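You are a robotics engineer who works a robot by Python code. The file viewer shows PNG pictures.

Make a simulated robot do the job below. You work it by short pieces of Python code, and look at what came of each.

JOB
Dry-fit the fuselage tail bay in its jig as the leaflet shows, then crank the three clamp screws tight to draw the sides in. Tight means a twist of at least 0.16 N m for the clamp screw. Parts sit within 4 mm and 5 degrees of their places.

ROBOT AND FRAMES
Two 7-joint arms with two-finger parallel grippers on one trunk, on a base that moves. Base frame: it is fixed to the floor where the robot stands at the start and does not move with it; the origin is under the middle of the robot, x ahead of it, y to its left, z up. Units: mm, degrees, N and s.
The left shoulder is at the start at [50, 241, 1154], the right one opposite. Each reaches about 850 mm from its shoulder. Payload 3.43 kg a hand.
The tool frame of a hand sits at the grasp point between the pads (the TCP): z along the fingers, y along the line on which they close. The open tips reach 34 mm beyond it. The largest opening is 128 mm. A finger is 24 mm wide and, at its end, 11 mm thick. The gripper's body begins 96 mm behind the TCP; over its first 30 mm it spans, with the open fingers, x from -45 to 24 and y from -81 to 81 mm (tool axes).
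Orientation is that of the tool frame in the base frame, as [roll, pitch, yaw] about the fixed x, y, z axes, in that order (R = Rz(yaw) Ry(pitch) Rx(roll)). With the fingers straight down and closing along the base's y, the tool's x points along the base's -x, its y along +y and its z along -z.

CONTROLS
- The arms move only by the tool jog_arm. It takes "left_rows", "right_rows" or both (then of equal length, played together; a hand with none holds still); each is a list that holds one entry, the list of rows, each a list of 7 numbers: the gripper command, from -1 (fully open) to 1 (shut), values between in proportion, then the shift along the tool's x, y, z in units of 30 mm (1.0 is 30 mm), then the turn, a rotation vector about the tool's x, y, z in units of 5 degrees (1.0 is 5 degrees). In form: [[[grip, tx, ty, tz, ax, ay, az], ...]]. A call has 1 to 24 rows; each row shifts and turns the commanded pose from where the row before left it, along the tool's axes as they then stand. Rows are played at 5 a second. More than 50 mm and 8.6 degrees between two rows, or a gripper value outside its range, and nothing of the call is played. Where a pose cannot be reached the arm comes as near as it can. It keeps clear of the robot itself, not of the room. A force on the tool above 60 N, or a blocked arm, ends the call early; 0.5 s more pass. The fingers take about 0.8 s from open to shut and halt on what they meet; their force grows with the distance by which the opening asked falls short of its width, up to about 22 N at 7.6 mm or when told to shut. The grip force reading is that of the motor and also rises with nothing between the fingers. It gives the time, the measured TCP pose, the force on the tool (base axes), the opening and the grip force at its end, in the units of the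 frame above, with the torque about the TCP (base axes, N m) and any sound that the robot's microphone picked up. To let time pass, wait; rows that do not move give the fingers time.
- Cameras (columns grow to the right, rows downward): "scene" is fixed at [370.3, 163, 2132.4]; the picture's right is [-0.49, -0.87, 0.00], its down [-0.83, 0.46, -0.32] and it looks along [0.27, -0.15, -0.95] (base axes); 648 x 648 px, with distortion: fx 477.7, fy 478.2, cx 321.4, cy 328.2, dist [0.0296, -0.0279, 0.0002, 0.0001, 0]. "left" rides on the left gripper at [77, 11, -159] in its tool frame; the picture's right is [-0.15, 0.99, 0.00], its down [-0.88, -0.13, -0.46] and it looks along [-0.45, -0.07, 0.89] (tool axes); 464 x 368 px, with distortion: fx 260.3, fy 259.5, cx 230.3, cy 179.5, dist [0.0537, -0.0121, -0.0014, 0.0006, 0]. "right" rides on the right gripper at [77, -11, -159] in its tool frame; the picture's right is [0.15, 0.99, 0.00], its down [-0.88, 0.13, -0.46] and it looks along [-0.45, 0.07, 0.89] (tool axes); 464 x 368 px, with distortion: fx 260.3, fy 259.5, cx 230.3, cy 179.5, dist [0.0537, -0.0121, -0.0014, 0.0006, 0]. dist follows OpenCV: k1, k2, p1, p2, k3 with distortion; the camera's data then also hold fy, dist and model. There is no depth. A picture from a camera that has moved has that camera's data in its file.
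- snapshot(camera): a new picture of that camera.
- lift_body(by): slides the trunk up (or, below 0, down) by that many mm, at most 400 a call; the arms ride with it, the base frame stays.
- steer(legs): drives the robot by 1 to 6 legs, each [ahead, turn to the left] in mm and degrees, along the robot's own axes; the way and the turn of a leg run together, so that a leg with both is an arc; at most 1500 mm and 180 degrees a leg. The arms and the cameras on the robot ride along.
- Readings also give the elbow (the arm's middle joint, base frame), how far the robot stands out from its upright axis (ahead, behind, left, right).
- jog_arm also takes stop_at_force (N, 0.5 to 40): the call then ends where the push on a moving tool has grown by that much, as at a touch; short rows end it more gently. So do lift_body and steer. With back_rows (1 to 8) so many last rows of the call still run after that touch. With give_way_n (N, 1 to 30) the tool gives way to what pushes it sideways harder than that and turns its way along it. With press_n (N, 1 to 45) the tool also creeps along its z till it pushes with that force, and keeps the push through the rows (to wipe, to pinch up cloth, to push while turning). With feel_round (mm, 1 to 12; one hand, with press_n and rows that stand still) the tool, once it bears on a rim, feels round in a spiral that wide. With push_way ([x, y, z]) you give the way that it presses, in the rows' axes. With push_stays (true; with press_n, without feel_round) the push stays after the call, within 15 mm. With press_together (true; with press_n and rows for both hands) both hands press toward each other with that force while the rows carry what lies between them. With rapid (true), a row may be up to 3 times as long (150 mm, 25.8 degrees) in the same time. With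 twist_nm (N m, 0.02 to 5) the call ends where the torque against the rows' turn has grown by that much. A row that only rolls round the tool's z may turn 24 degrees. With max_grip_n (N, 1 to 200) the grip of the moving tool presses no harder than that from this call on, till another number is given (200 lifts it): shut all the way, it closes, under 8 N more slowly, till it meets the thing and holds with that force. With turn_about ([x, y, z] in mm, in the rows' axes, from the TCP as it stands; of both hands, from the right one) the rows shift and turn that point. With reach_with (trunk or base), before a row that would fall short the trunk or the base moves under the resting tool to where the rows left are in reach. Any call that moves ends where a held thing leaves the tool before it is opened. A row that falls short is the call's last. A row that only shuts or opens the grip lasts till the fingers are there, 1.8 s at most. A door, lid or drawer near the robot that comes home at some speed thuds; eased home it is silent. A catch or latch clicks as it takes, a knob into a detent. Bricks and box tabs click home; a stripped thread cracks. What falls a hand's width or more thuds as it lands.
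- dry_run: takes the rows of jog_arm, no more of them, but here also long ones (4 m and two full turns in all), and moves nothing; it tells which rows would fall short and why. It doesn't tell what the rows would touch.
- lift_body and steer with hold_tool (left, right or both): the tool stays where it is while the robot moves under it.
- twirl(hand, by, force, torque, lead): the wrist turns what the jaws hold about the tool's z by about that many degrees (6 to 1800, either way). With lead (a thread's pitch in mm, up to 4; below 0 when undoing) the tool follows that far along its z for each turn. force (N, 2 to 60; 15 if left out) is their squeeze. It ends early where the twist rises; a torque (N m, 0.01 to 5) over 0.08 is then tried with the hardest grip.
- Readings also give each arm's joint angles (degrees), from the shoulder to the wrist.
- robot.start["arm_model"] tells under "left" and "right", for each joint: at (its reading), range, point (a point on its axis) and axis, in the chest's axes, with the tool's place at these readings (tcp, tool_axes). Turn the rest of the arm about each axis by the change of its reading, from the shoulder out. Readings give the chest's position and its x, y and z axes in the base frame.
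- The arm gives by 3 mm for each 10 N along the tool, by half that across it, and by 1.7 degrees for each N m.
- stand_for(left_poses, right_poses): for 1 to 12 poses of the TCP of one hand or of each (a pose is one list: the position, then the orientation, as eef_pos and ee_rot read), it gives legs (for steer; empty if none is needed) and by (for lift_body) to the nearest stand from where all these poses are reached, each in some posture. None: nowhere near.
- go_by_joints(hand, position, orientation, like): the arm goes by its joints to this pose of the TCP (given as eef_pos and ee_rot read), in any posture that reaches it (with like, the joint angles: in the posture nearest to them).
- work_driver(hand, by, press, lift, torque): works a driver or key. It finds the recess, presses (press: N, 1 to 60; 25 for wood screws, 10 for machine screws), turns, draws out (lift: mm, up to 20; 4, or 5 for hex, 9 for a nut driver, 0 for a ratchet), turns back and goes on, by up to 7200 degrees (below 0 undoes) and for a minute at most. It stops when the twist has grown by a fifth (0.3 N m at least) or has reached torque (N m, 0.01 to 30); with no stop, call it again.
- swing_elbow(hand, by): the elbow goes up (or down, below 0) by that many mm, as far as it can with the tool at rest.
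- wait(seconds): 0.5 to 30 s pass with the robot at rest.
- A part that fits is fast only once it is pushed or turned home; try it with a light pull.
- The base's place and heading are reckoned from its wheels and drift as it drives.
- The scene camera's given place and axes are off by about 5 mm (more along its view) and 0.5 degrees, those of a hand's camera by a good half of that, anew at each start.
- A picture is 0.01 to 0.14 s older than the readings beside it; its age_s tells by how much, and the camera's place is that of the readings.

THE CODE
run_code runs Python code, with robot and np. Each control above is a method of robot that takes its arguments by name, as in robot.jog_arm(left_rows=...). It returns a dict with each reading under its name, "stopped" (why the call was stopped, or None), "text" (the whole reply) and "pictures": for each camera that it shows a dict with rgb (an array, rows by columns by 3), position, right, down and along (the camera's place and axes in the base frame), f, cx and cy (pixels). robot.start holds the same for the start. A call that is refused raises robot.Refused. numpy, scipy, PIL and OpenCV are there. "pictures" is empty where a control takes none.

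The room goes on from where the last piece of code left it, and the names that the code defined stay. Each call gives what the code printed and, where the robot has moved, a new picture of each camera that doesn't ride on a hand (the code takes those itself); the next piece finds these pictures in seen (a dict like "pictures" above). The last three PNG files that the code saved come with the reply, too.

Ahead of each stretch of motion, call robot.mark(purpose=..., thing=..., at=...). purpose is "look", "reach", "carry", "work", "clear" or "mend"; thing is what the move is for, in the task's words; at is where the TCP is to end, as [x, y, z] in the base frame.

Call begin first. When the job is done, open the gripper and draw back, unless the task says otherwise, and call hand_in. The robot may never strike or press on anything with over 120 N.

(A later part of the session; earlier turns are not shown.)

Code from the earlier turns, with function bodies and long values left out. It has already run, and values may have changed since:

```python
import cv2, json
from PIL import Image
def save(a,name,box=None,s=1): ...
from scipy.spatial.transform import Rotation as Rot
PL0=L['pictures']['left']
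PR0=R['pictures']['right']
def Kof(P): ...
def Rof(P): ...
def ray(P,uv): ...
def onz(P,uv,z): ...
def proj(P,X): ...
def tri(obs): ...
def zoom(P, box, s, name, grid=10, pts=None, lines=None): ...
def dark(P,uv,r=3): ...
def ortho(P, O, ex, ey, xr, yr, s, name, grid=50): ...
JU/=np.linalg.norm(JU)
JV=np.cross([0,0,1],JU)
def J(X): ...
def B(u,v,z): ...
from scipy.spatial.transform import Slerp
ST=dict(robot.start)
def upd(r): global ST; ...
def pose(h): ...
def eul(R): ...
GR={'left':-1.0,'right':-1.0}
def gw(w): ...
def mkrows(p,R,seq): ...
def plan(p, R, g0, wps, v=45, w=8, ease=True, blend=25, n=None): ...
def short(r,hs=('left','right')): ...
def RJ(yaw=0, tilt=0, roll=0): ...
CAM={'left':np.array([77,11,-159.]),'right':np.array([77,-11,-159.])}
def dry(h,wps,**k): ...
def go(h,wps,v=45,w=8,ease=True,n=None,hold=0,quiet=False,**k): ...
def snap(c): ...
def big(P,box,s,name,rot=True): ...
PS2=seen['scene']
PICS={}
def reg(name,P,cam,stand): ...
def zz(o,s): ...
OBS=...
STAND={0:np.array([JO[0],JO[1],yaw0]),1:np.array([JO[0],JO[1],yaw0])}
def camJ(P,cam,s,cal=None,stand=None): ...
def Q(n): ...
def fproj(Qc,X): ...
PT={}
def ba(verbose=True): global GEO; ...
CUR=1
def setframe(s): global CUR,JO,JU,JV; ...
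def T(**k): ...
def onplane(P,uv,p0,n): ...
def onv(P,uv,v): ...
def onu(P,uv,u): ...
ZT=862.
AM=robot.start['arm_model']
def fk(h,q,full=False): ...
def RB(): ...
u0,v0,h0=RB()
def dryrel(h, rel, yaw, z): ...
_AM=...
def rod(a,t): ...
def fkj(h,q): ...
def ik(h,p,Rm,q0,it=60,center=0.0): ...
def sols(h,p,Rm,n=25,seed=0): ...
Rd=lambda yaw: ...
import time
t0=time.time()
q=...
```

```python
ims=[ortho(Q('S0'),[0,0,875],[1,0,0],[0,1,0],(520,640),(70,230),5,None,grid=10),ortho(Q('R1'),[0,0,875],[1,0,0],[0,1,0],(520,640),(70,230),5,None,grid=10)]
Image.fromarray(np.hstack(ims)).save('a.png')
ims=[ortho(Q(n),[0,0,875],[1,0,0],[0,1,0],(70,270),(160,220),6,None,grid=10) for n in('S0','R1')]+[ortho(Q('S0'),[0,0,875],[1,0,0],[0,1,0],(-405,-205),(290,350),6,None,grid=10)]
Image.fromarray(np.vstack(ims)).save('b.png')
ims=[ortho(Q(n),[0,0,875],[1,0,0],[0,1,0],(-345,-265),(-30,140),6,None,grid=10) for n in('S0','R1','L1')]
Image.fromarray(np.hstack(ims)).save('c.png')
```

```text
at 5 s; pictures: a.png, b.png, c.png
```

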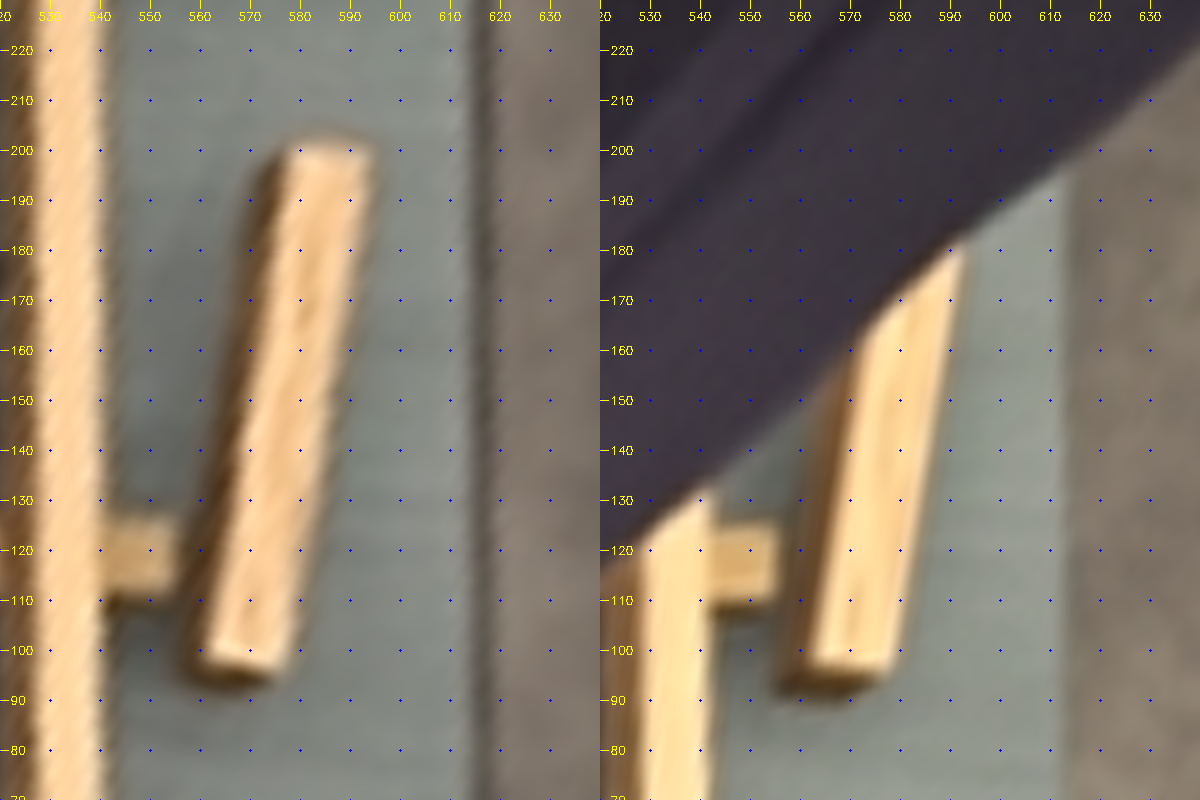

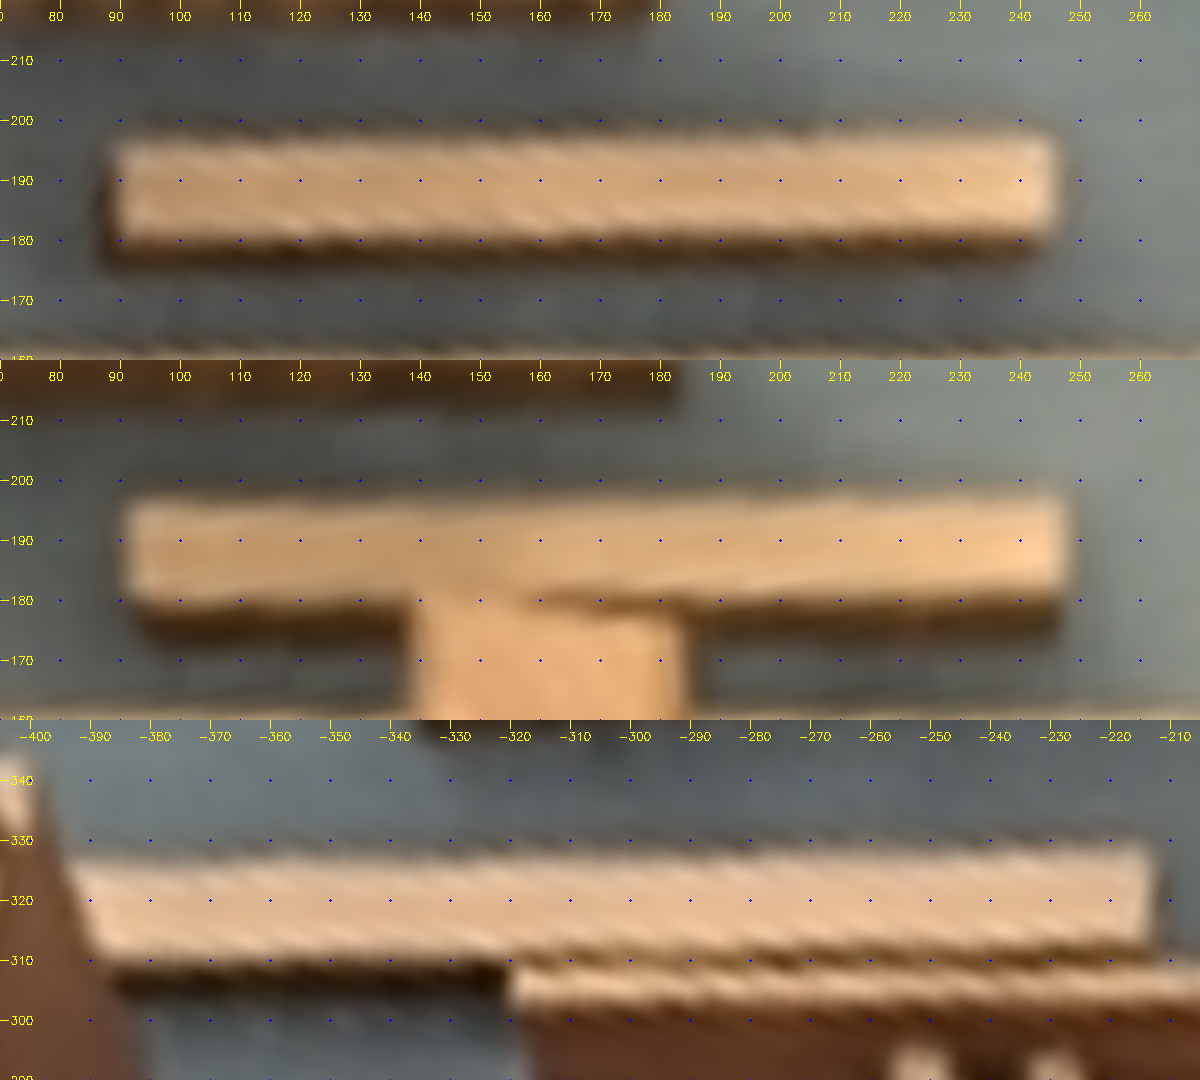

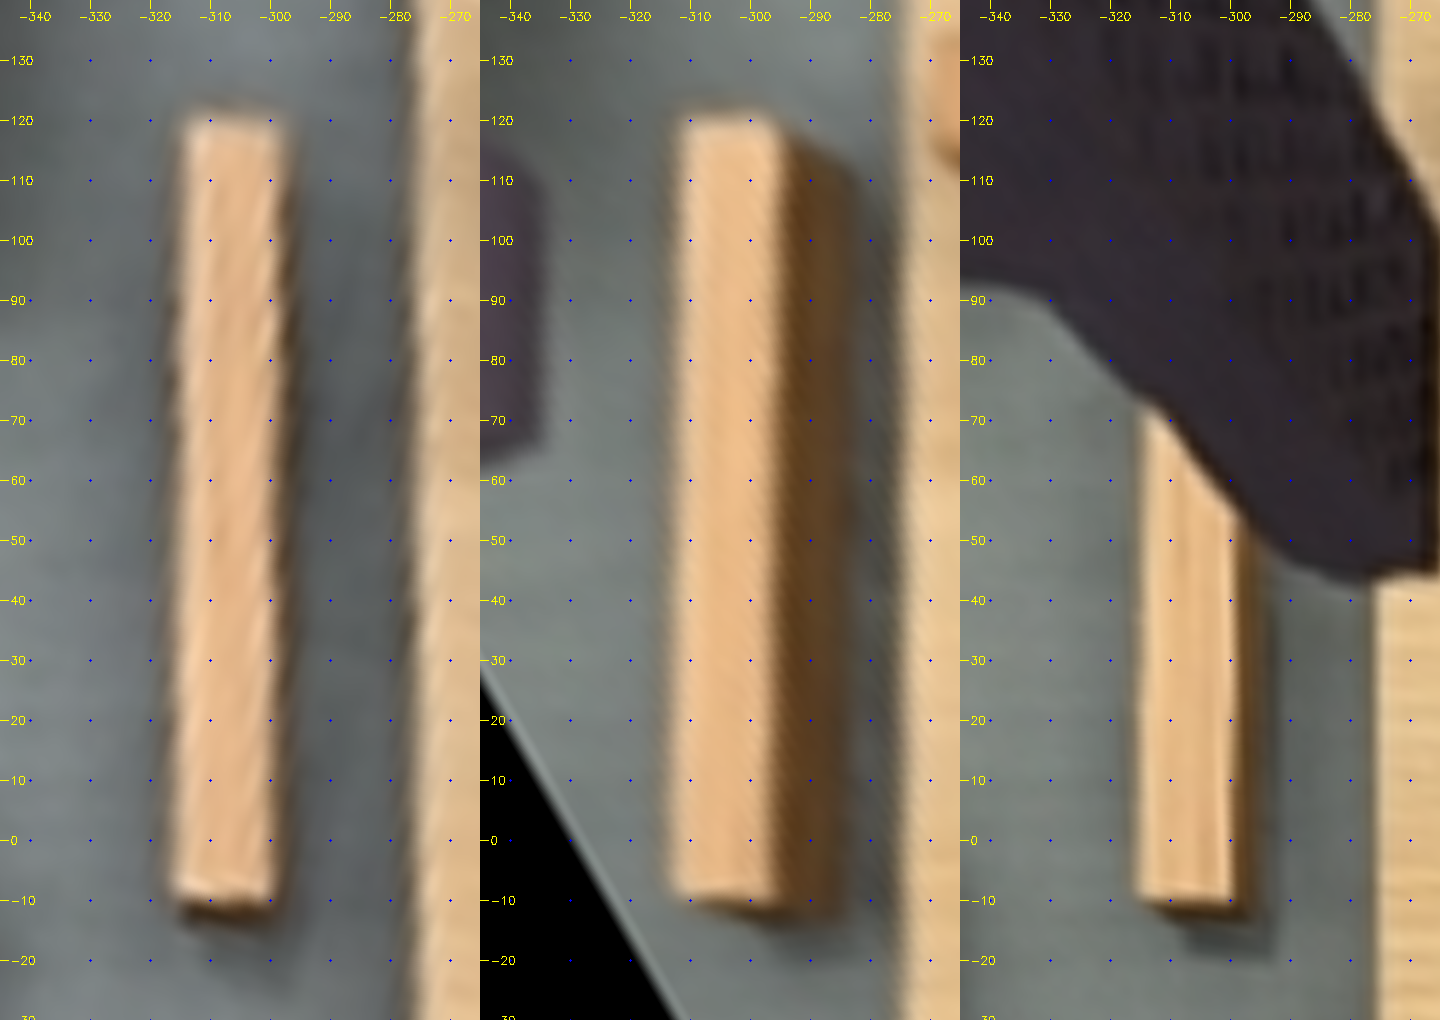

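```python
def tip(u,v,z,R): return B(u,v,z)-34*R.apply([0,0,1])
def tipJ(h):
    p,R=pose(h);return J(p+34*R.apply([0,0,1]))
def shot(name,cam):
    reg(name,snap(cam),cam,CUR);return Q(name)
Rg=RJ(-8.8,15)
pre=tip(583,184.4,866,Rg)-70*Rg.apply([0,0,1])
mid=tip(500,190,1010,RJ(-5,26))
wps=[(mid,RJ(-5,26),gw(70)),(pre,Rg,gw(36))]
print(dry('right',wps+[(tip(583,184.4,860,Rg),Rg)]))
robot.mark(purpose='reach',thing='shortest cross piece',at=list(tip(583,184.4,866,Rg)))
go('right',wps)
q=shot('R2','right');zoom(q,(0,0,464,280),3,'a.png',grid=20,lines=[((569.5,97,874),(585.5,200.5,874))]);
ortho(q,[0,0,874],[1,0,0],[0,1,0],(500,640),(70,230),6,'b.png',grid=10);
```

```text
every row is in reach
t=6.6 stopped=None
 right J=[581.66 159.04 969.9 ] rot=[179.6, 15.0, 160.2] F=[0.1, 0.3, -1.5] T=[0.02, 0.0, -0.01] w=35.4 gf=0.1 q=[104.0, 54.5, -107.1, 56.2, -82.2, 75.0, -170.6] 
  err(J) [2.78 1.24 3.44] rot [ 0.36 -0.13 -0.09]
   ["right joints allow a turn about the tool's z of: [340.0, 0.0]"]
at 7 s; pictures: scene, a.png, b.png
```

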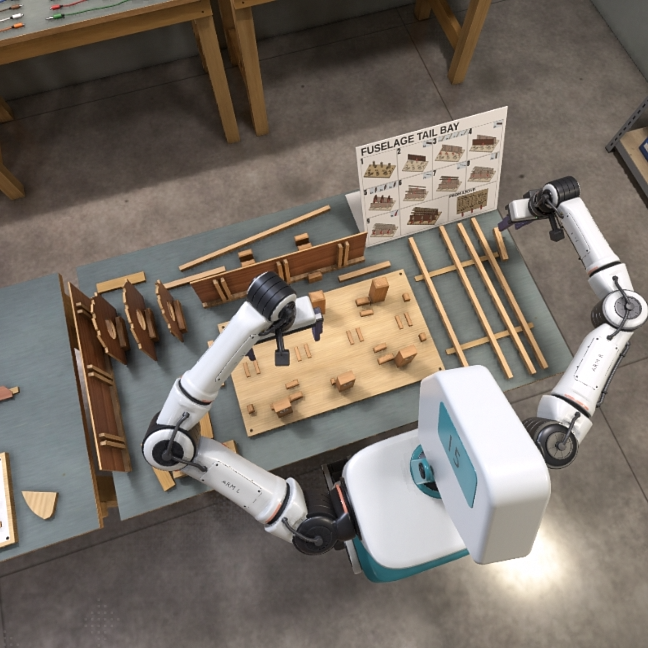

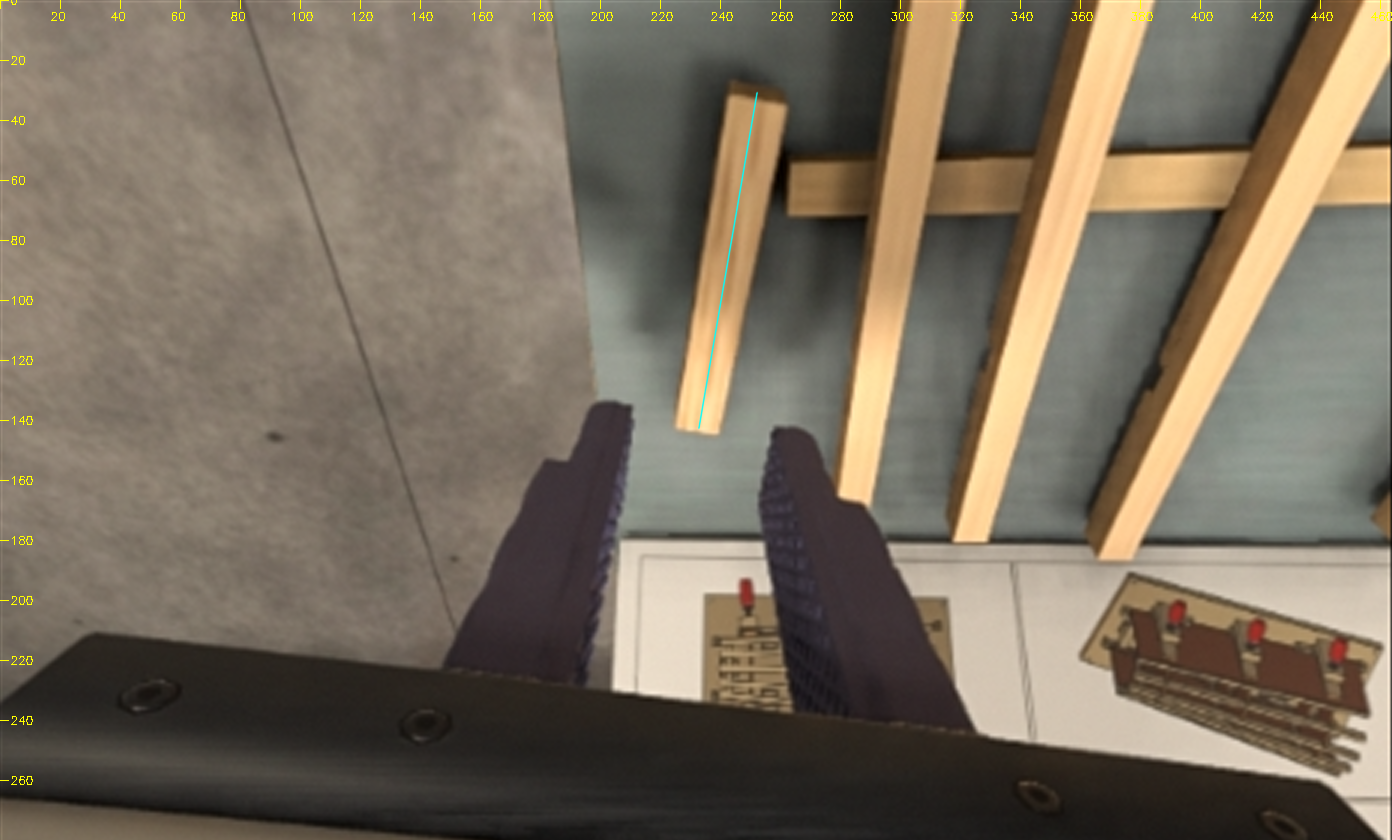

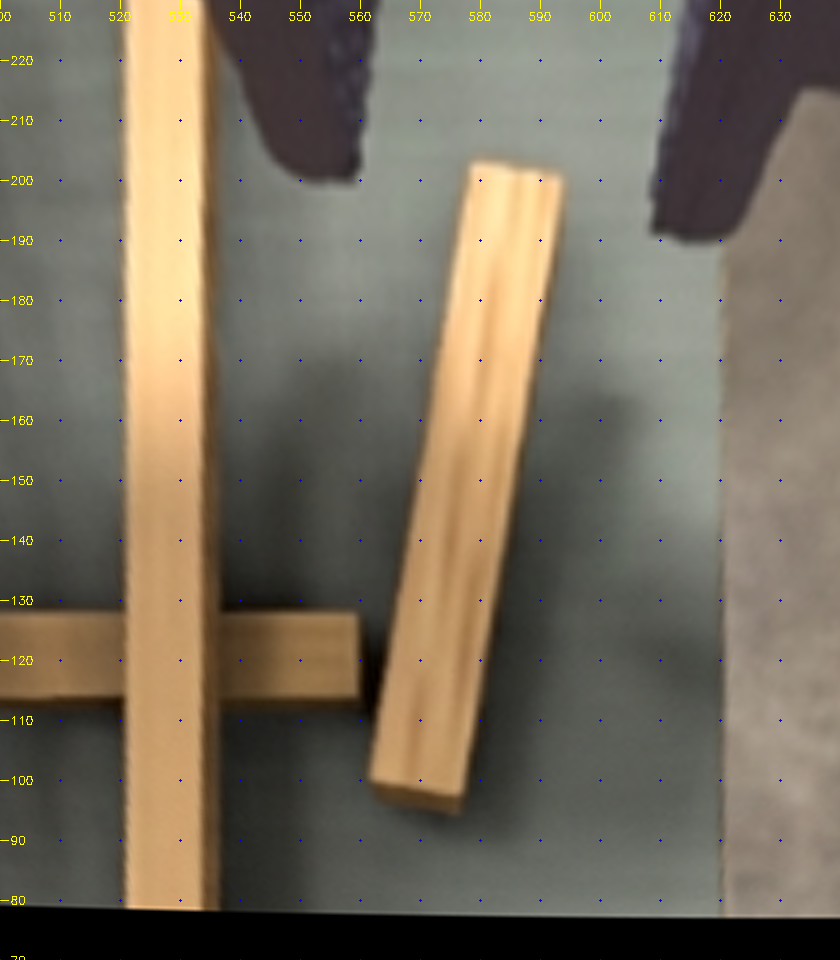

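```python
MNT={}
for h,P in(('left',PL0),('right',PR0)):
    p=np.array(robot.start[h+'_eef_pos']);R=Rot.from_euler('xyz',robot.start[h+'_ee_rot'],degrees=True)
    MNT[h]=(R.inv().apply(P['position']-p),Rof(P)@R.as_matrix());print(MNT[h])
def tcp_from(P,h):
    Rm=Rof(P).T@MNT[h][1];return P['position']-Rm@MNT[h][0],Rot.from_matrix(Rm)
for n in('RA','R2'):
    p,R=tcp_from(PICS[n][0],'right');print(n,p,eul(R))
print(ST['right_eef_pos'],ST['right_ee_rot'],pre,eul(Rg),ST['chest position'],ST['robot x, y, heading'])
print(robot.snapshot(camera='right')['text'])
```

```text
(array([  76.78,   12.96, -159.42]), array([[-0.15,  0.99, -0.  ],
       [-0.88, -0.13, -0.46],
       [-0.45, -0.07,  0.89]]))
(array([  76.96,  -11.49, -159.92]), array([[ 0.15,  0.99, -0.  ],
       [-0.88,  0.13, -0.46],
       [-0.45,  0.07,  0.89]]))
RA [ 835.78 -464.95 1076.54] [-179.59701036897988, 43.749291506838915, 169.0661255894446]
R2 [ 724.73 -637.23  968.7 ] [179.61346190428733, 14.93646431648341, 160.09463609589977]
[723.6, -636.0, 969.9] [179.6, 15.0, 160.2] [ 722.9  -633.04  966.46] [180.0, 14.999999999999996, 160.38960204511253] [231.3, -22.3, 1152.7] [229.6, -20.7, -11.3]
taken
at 7 s; pictures: none, as the robot has not moved
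```

```python
for i in range(3):
    P=snap('right');print(P['position'],P['along'].tolist(),P['age_s'])
print(PICS['R2'][0]['position'])
p,R=pose('right');print(p+R.apply(CAM['right']))
P=snap('left');p,R=pose('left');print(P['position'],p+R.apply(CAM['left']),R.inv().apply(P['position']-p))
print(robot.dry_run(right_rows=[[[GR['right'],0,0,0,0,0,0]]]).keys())
```

```text
[ 611.8 -609.7 1103.3] [0.6511, -0.1572, -0.7425] 0.046
[ 611.8 -609.7 1103.3] [0.6511, -0.1572, -0.7425] 0.046
[ 611.8 -609.7 1103.3] [0.6511, -0.1572, -0.7425] 0.046
[ 611.8 -609.7 1103.3]
[ 610.82 -608.27 1103.48]
[ 582.   121.2 1359.3] [ 582.32  121.13 1358.78] [  77.33   11.   -159.52]
dict_keys(['stopped', 'text', 'every row is in reach', 'pictures'])
at 7 s; pictures: scene
```

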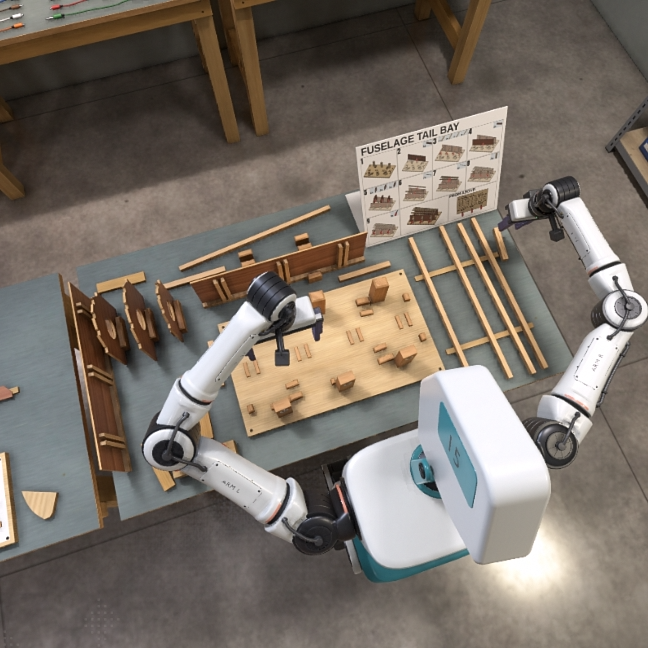

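```python
MNT={'left':(np.array([77.2,11.2,-159.6]),MNT['left'][1]),'right':(np.array([77.2,-11.2,-159.6]),MNT['right'][1])}
def rest(h): return tcp_from(snap(h),h)
CMD={}
def go(h,wps,v=45,w=8,ease=True,n=None,hold=0,quiet=False,back=None,frm=None,**k):
    pm,Rm=rest(h)
    p,R=CMD[h] if (frm=='cmd' and h in CMD) else (pm,Rm)
    seq=plan(p,R,GR[h],wps,v=v,w=w,ease=ease,n=n);seq+=[seq[-1]]*hold
    rows=mkrows(p,R,seq)
    if back: rows+=back;k['back_rows']=len(back)
    old=CMD.get(h)
    for i in range(0,len(rows),24):
        r=upd(robot.jog_arm(**{h+'_rows':[rows[i:i+24]]},**k))
        GR[h]=rows[min(i+23,len(rows)-1)][0]
        if r['stopped']: break
    p2,R2=rest(h)
    CMD[h]=(seq[-1][0],seq[-1][1]) if not r['stopped'] and not back else (p2,R2)
    if not quiet:
        dj=lambda e:np.array([e@JU,e@JV,e[2]])
        print(short(r,(h,)),'\n  tip',J(p2+34*R2.apply([0,0,1])),'err',dj(p2-seq[-1][0]),'rot',np.degrees((R2*seq[-1][1].inv()).as_rotvec()),'settle',dj(p2-pose(h)[0]),'cmd-meas before',dj(old[0]-pm) if old else None)
        ex=[l for l in r['text'].split('\n') if not l.startswith(('t:','left_','right_','trunk travel','robot x','stands out','chest '))]
        if ex: print('  ',ex)
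    return r
Rg=RJ(-9.0,15)
go('right',[(tip(583.5,183,880,Rg),Rg,gw(32))],v=30)
r=go('right',[(tip(583.5,185.9,859,Rg),Rg)],v=3,ease=False,stop_at_force=3)
```

```text
t=7.7 stopped=None
 right J=[579.2  174.04 910.6 ] rot=[-179.7, 15.2, 160.5] F=[-0.8, 0.4, 1.0] T=[0.02, 0.01, 0.01] w=32.8 gf=0.1 q=[97.4, 51.2, -109.1, 52.1, -80.6, 67.5, -171.5] 
  tip [581.08 182.43 877.48] err [-2.55 -0.59 -2.53] rot [-0.26  0.02  0.07] settle [ 0.37 -0.33 -0.28] cmd-meas before None
   ["right joints allow a turn about the tool's z of: [350.0, 0.0]"]
t=9.8 stopped=stopped in row 7 (right hand): the force on the tool changed by as much as was asked; the commanded pose now lies on the row's line, as far along as the tool got
 right J=[581.18 175.95 895.8 ] rot=[-179.8, 15.2, 160.5] F=[-0.4, -0.1, -0.2] T=[0.02, -0.01, 0.03] w=32.8 gf=0.1 q=[93.7, 50.9, -105.8, 50.5, -82.1, 66.5, -172.3] 
  tip [583.1  185.39 863.3 ] err [-0.48 -0.57  4.28] rot [-0.19 -0.06  0.1 ] settle [0.46 0.69 0.32] cmd-meas before [2.55 0.59 2.53]
   ["right joints allow a turn about the tool's z of: [350.0, 0.0]", "stopped in row 7 (right hand): the force on the tool changed by as much as was asked; the commanded pose now lies on the row's line, as far along as the tool got"]
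at 10 s; pictures: scene
```

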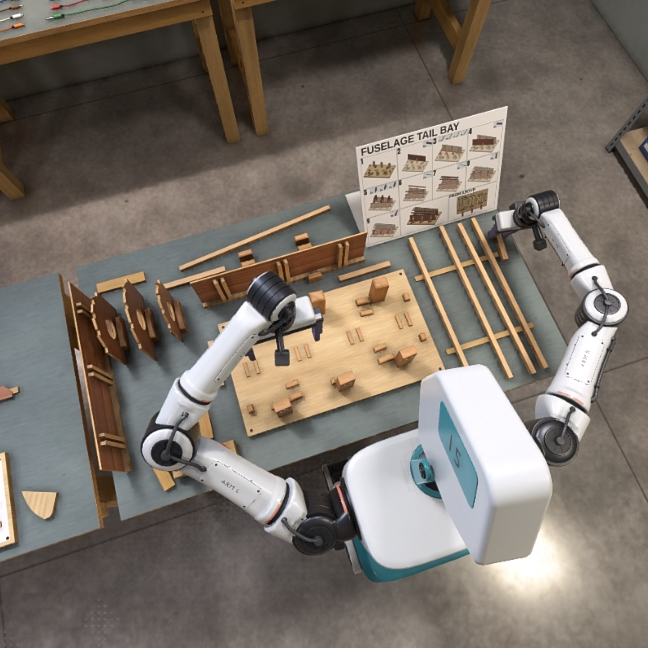

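```python
def grip(h,g,dz=0,rows=1,**k):
    p,R=rest(h);d=R.inv().apply([0,0,dz])/30
    rr=[[g]+[float(x) for x in d]+[0,0,0]]*(1 if dz else 0)+[[g,0,0,0,0,0,0]]*rows
    r=upd(robot.jog_arm(**{h+'_rows':[rr]},**k));GR[h]=g;print(short(r,(h,)),'tip',tipJ(h));return r
grip('right',1.0,dz=0.6)
q=shot('R3','right')
def toolJ(h):
    p,R=rest(h);M=np.array([JU,JV,[0,0,1]]);return J(p),M@R.as_matrix()
G4=toolJ('right');print(G4)
robot.mark(purpose='carry',thing='shortest cross piece',at=list(tip(400,-60,1030,RJ(-20,15))))
go('right',[(tip(575,170,950,Rg),Rg),(tip(400,-60,1030,RJ(-8,15)),RJ(-8,15))])
q=shot('R4','right')
Image.fromarray(np.hstack([zoom(Q(n),(150,0,330,240),4,'a.png') for n in('R3','R4')])).save('a.png')
```

```text
t=10.7 stopped=None
 right J=[582.42 174.25 895.6 ] rot=[-179.8, 15.2, 160.5] F=[-0.7, -0.5, 0.0] T=[0.0, -0.01, 0.0] w=14.9 gf=21.8 q=[93.8, 51.2, -105.8, 50.9, -82.2, 66.5, -172.2] tip [583.88 183.04 862.79]
(array([583.63, 175.56, 896.29]), array([[-0.15, -0.99,  0.04],
       [-0.95,  0.16,  0.26],
       [-0.26, -0.  , -0.97]]))
t=13.3 stopped=None
 right J=[ 398.68  -71.68 1063.6 ] rot=[-180.0, 14.8, 161.2] F=[0.0, -0.2, 0.0] T=[0.03, 0.02, -0.03] w=14.9 gf=21.8 q=[125.4, 76.5, -97.9, 127.7, -80.0, 98.3, -121.0] 
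  tip [ 400.58  -64.67 1029.08] err [ 0.5  -4.45 -0.87] rot [-0.04  0.39 -0.13] settle [ 0.59 -1.49 -1.63] cmd-meas before [-1.99  1.08 -0.17]
   ["right joints allow a turn about the tool's z of: [290.0, -50.0]"]
at 13 s; pictures: scene, a.png
```

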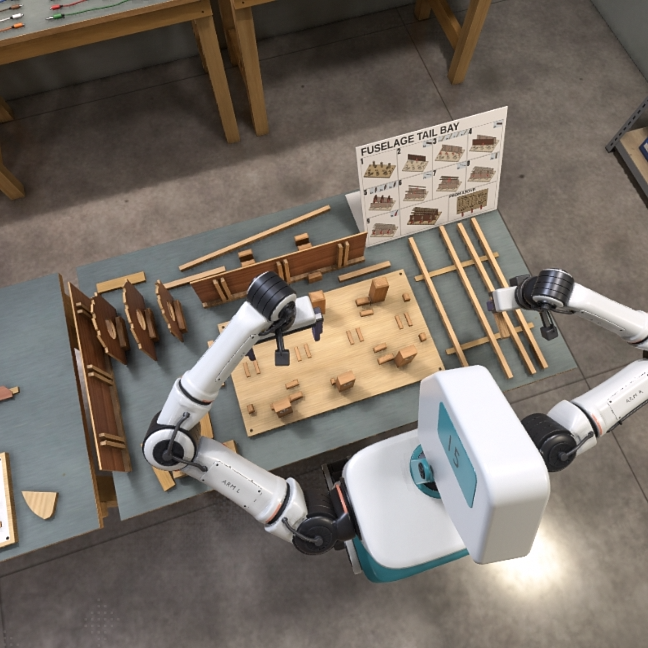

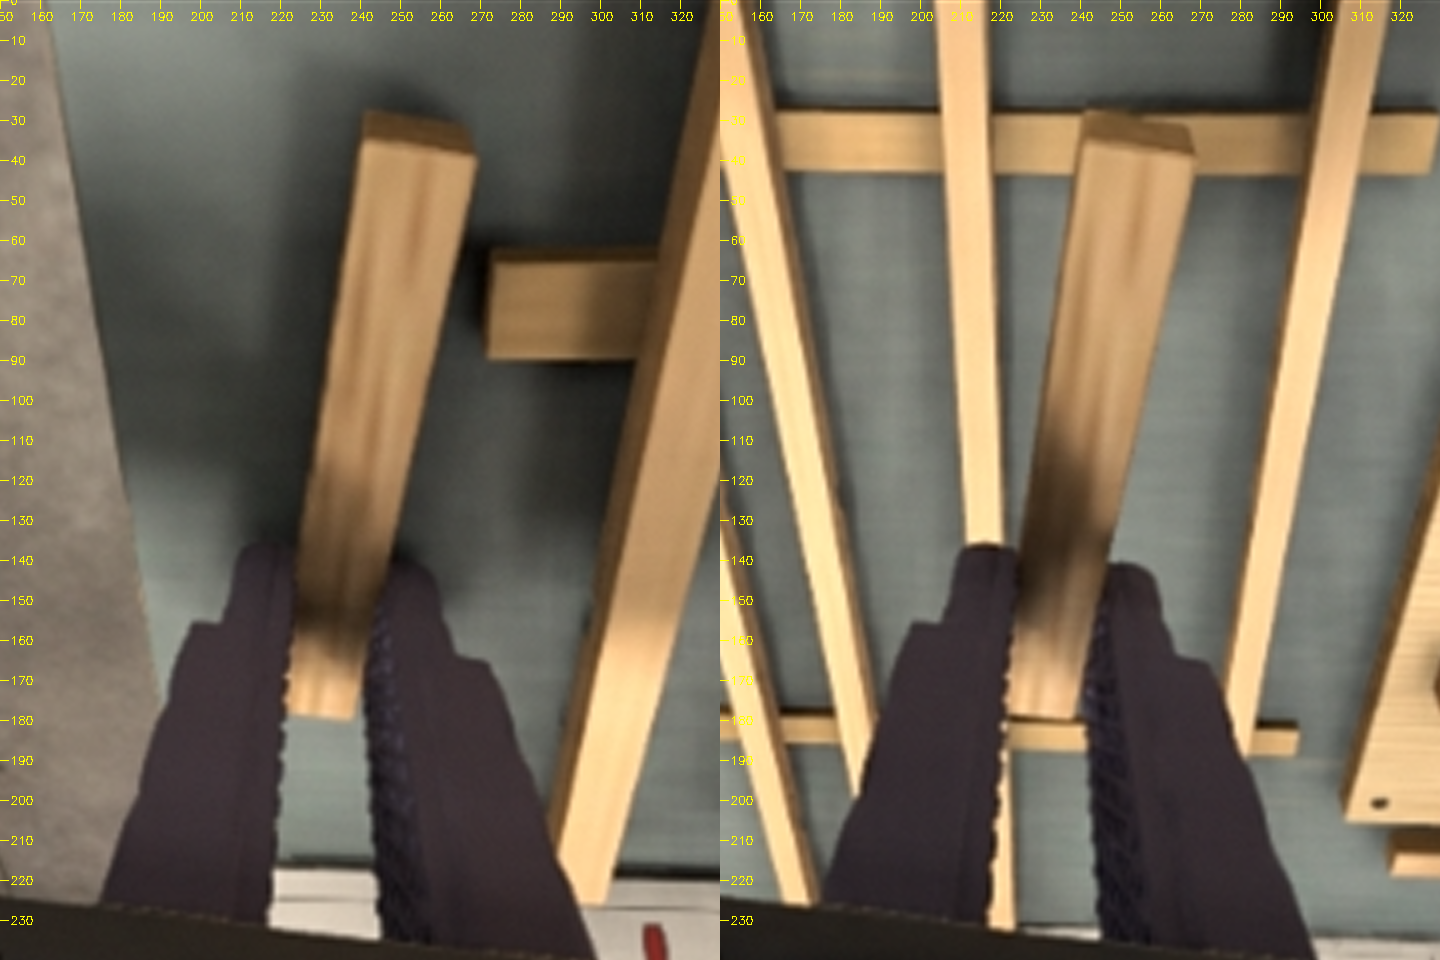

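```python
def autoobs(name,r=None,tol=6,add=True,names=('NL','NR','FL','FR')):
    q=Q(name);out=[]
    for n in names:
        X=PT[n]
        if (X-q['position'])@q['along']<50: continue
        uv=proj(q,X);H,W=q['rgb'].shape[:2]
        if not(3<uv[0]<W-4 and 3<uv[1]<H-4): continue
        o=ortho(q,X,[1,0,0],[0,1,0],(-12-tol,12+tol),(-12-tol,12+tol),3,None,grid=0).astype(np.float32).sum(2)
        yy,xx=np.mgrid[-24:25,-24:25]/3.;rr=np.hypot(xx,yy);t=np.clip(rr-2.8,0,1.2).astype(np.float32)
        m=cv2.matchTemplate(o,t,cv2.TM_CCOEFF_NORMED);_,s,_,l=cv2.minMaxLoc(m)
        if s<0.7 or min(l)<1 or l[0]>m.shape[1]-2 or l[1]>m.shape[0]-2: continue
        sub=lambda a,b,c:0.5*(a-c)/(a-2*b+c)
        x=l[0]+sub(*m[l[1],l[0]-1:l[0]+2])+24;y=l[1]+sub(*m[l[1]-1:l[1]+2,l[0]])+24
        d=np.array([x/3-12-tol,12+tol-y/3,0]);uv2=proj(q,X+d);out.append((n,round(s,2),d[:2]))
        if add:
            OBS[:]=[o_ for o_ in OBS if not(o_[0]==name and o_[1]==n)];OBS.append((name,n,uv2))
    print(name,out)
autoobs('R4');shot('L2','left');autoobs('L2')
def drive(legs,**k):
    r=upd(robot.steer(legs=legs,**k));s=max(STAND)+1;STAND[s]=STAND[CUR].copy();setframe(s);CMD.clear()
    print(short(r));print('base',np.round(RB(),1),r['chest position']);return r
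robot.mark(purpose='reach',thing='far side panel',at=list(B(130,-60,1200)))
drive([[-40,-29.5]])
shot('L3','left');shot('R5','right');autoobs('L3',tol=12);autoobs('R5',tol=12)
save(PICS['R4'][0]['rgb'],'a.png',s=2.5);save(PICS['L3'][0]['rgb'],'b.png',s=2.5);save(PICS['R5'][0]['rgb'],'c.png',s=2)
```

```text
R4 [('FR', 0.94, array([-2.09, -2.42]))]
L2 [('NL', 0.94, array([-0.33, -0.18])), ('FL', 0.93, array([-0.16, -0.21]))]
t=15.5 stopped=None
 left J=[  87.3   -37.27 1200.5 ] rot=[-179.9, 0.0, 139.3] F=[-0.4, -0.5, 0.0] T=[-0.01, 0.05, -0.03] w=128.1 gf=0.1 q=[125.2, 39.9, -83.8, 93.1, -58.8, 115.5, -118.0]
 right J=[ 527.07 -318.07 1062.1 ] rot=[-180.0, 14.7, 131.5] F=[-0.2, -0.4, -0.1] T=[0.0, 0.01, 0.0] w=14.9 gf=22.2 q=[125.3, 76.6, -97.9, 127.8, -80.0, 98.3, -121.1]
base [  62.5 -474.4   59.9] [196.5, -5.9, 1151.6]
L3 [('NR', 0.95, array([-3.88,  3.22])), ('FR', 0.95, array([-5.71,  3.09]))]
R5 []
at 16 s; pictures: scene, a.png, b.png, c.png
```

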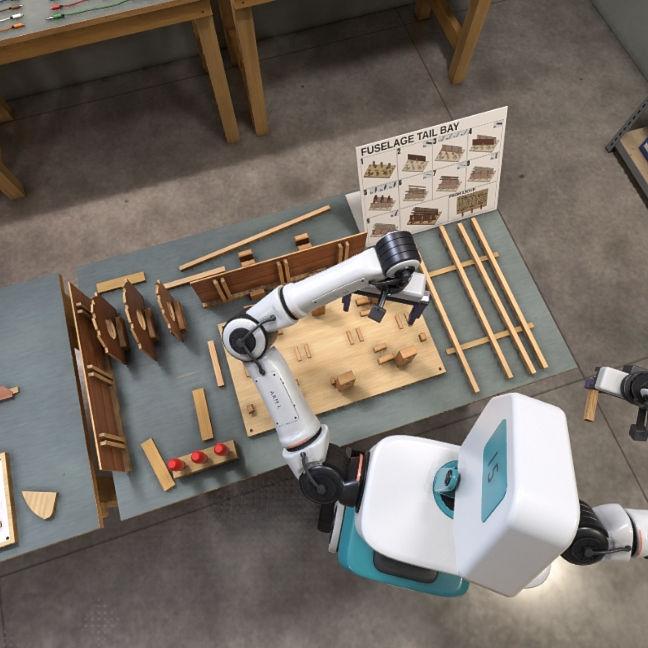

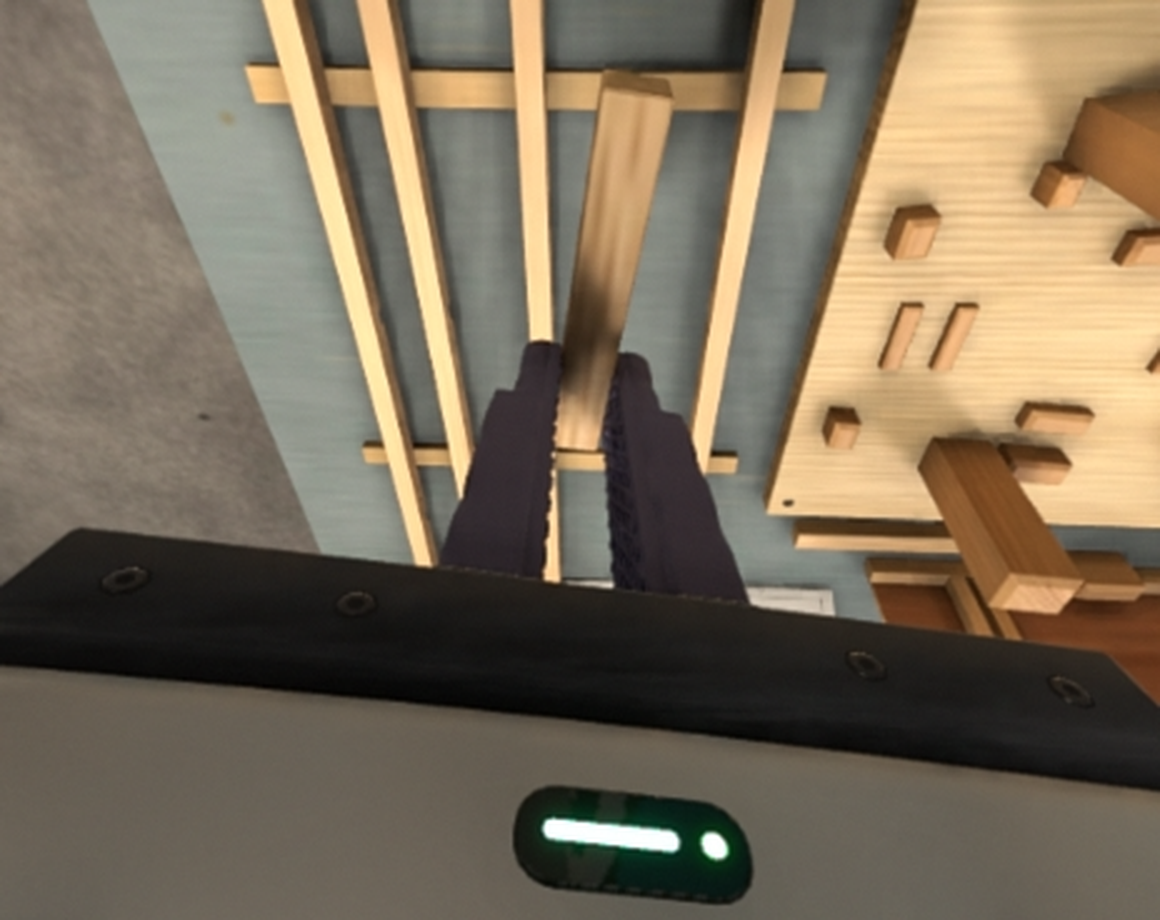

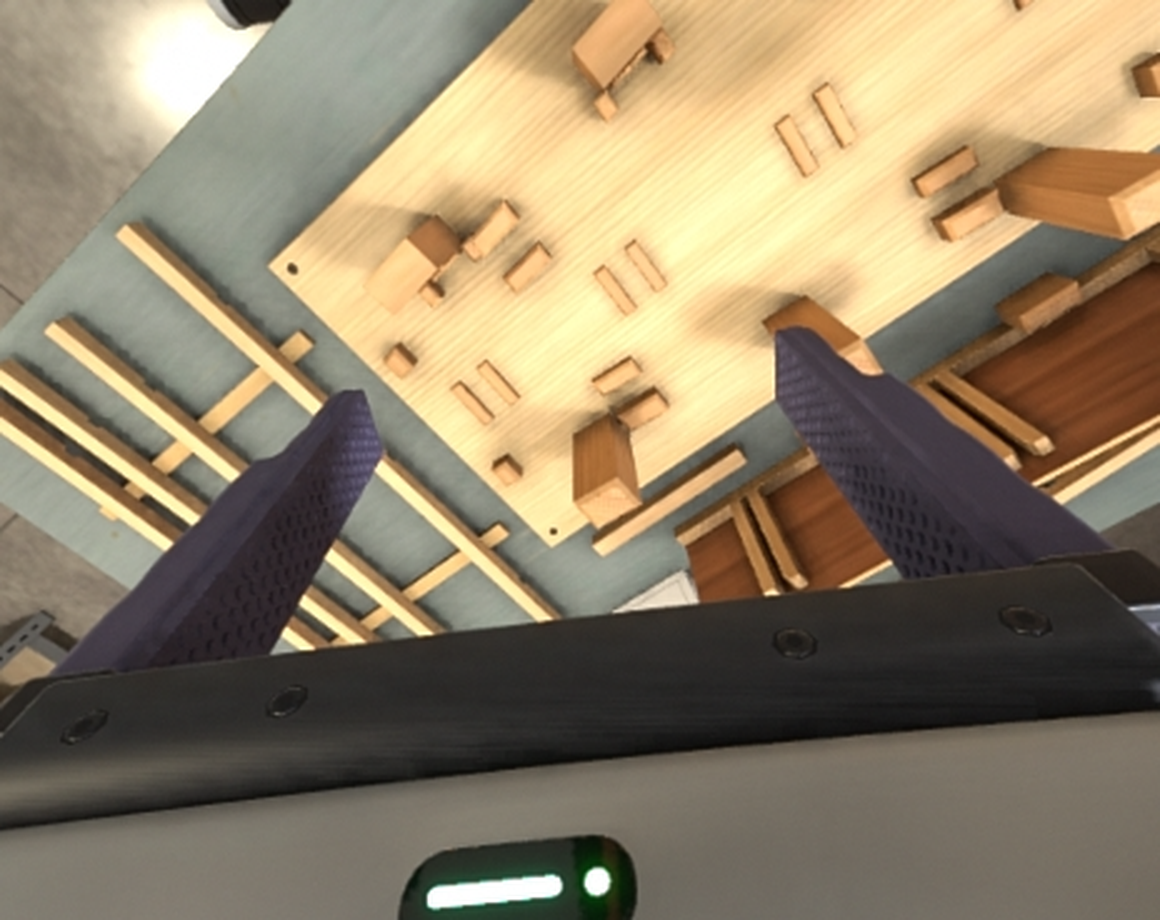

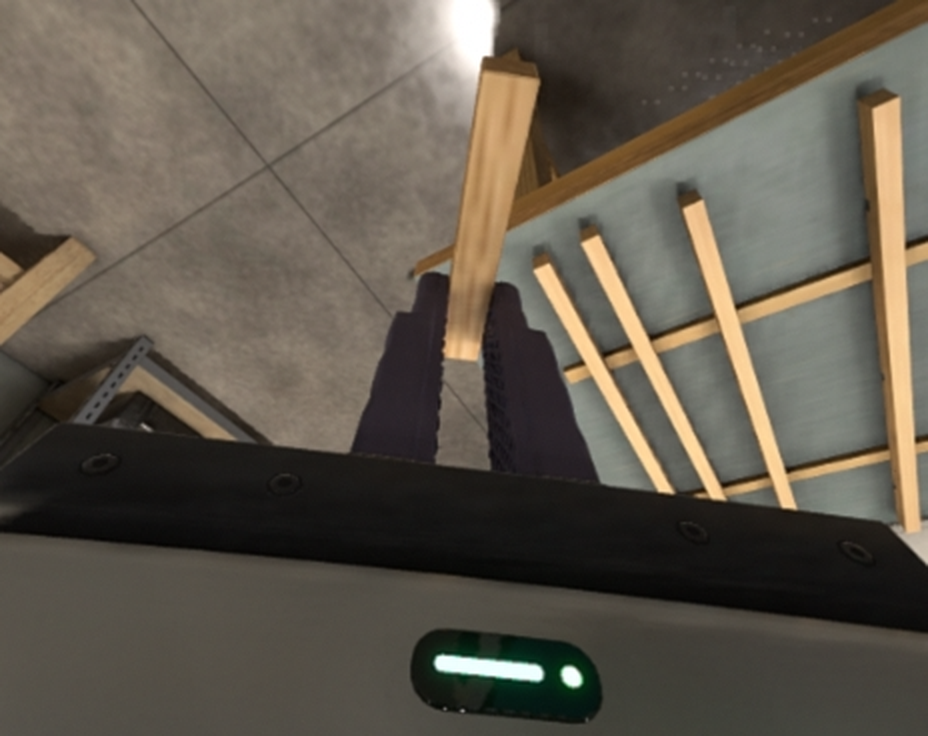

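```python
im=[zoom(PICS['R1'][0],(130,115,170,165),9,'a.png'),zoom(PICS['R1'][0],(295,138,335,188),9,'a.png'),zoom(PICS['L3'][0],(125,145,165,195),9,'a.png'),zoom(PICS['L3'][0],(295,120,335,170),9,'a.png')]
Image.fromarray(np.hstack(im)).save('a.png')
zoom(PICS['L3'][0],(140,0,464,250),4.5,'b.png')
zoom(PICS['R4'][0],(290,50,464,260),6,'c.png');
```

```text
at 16 s; pictures: a.png, b.png, c.png
```

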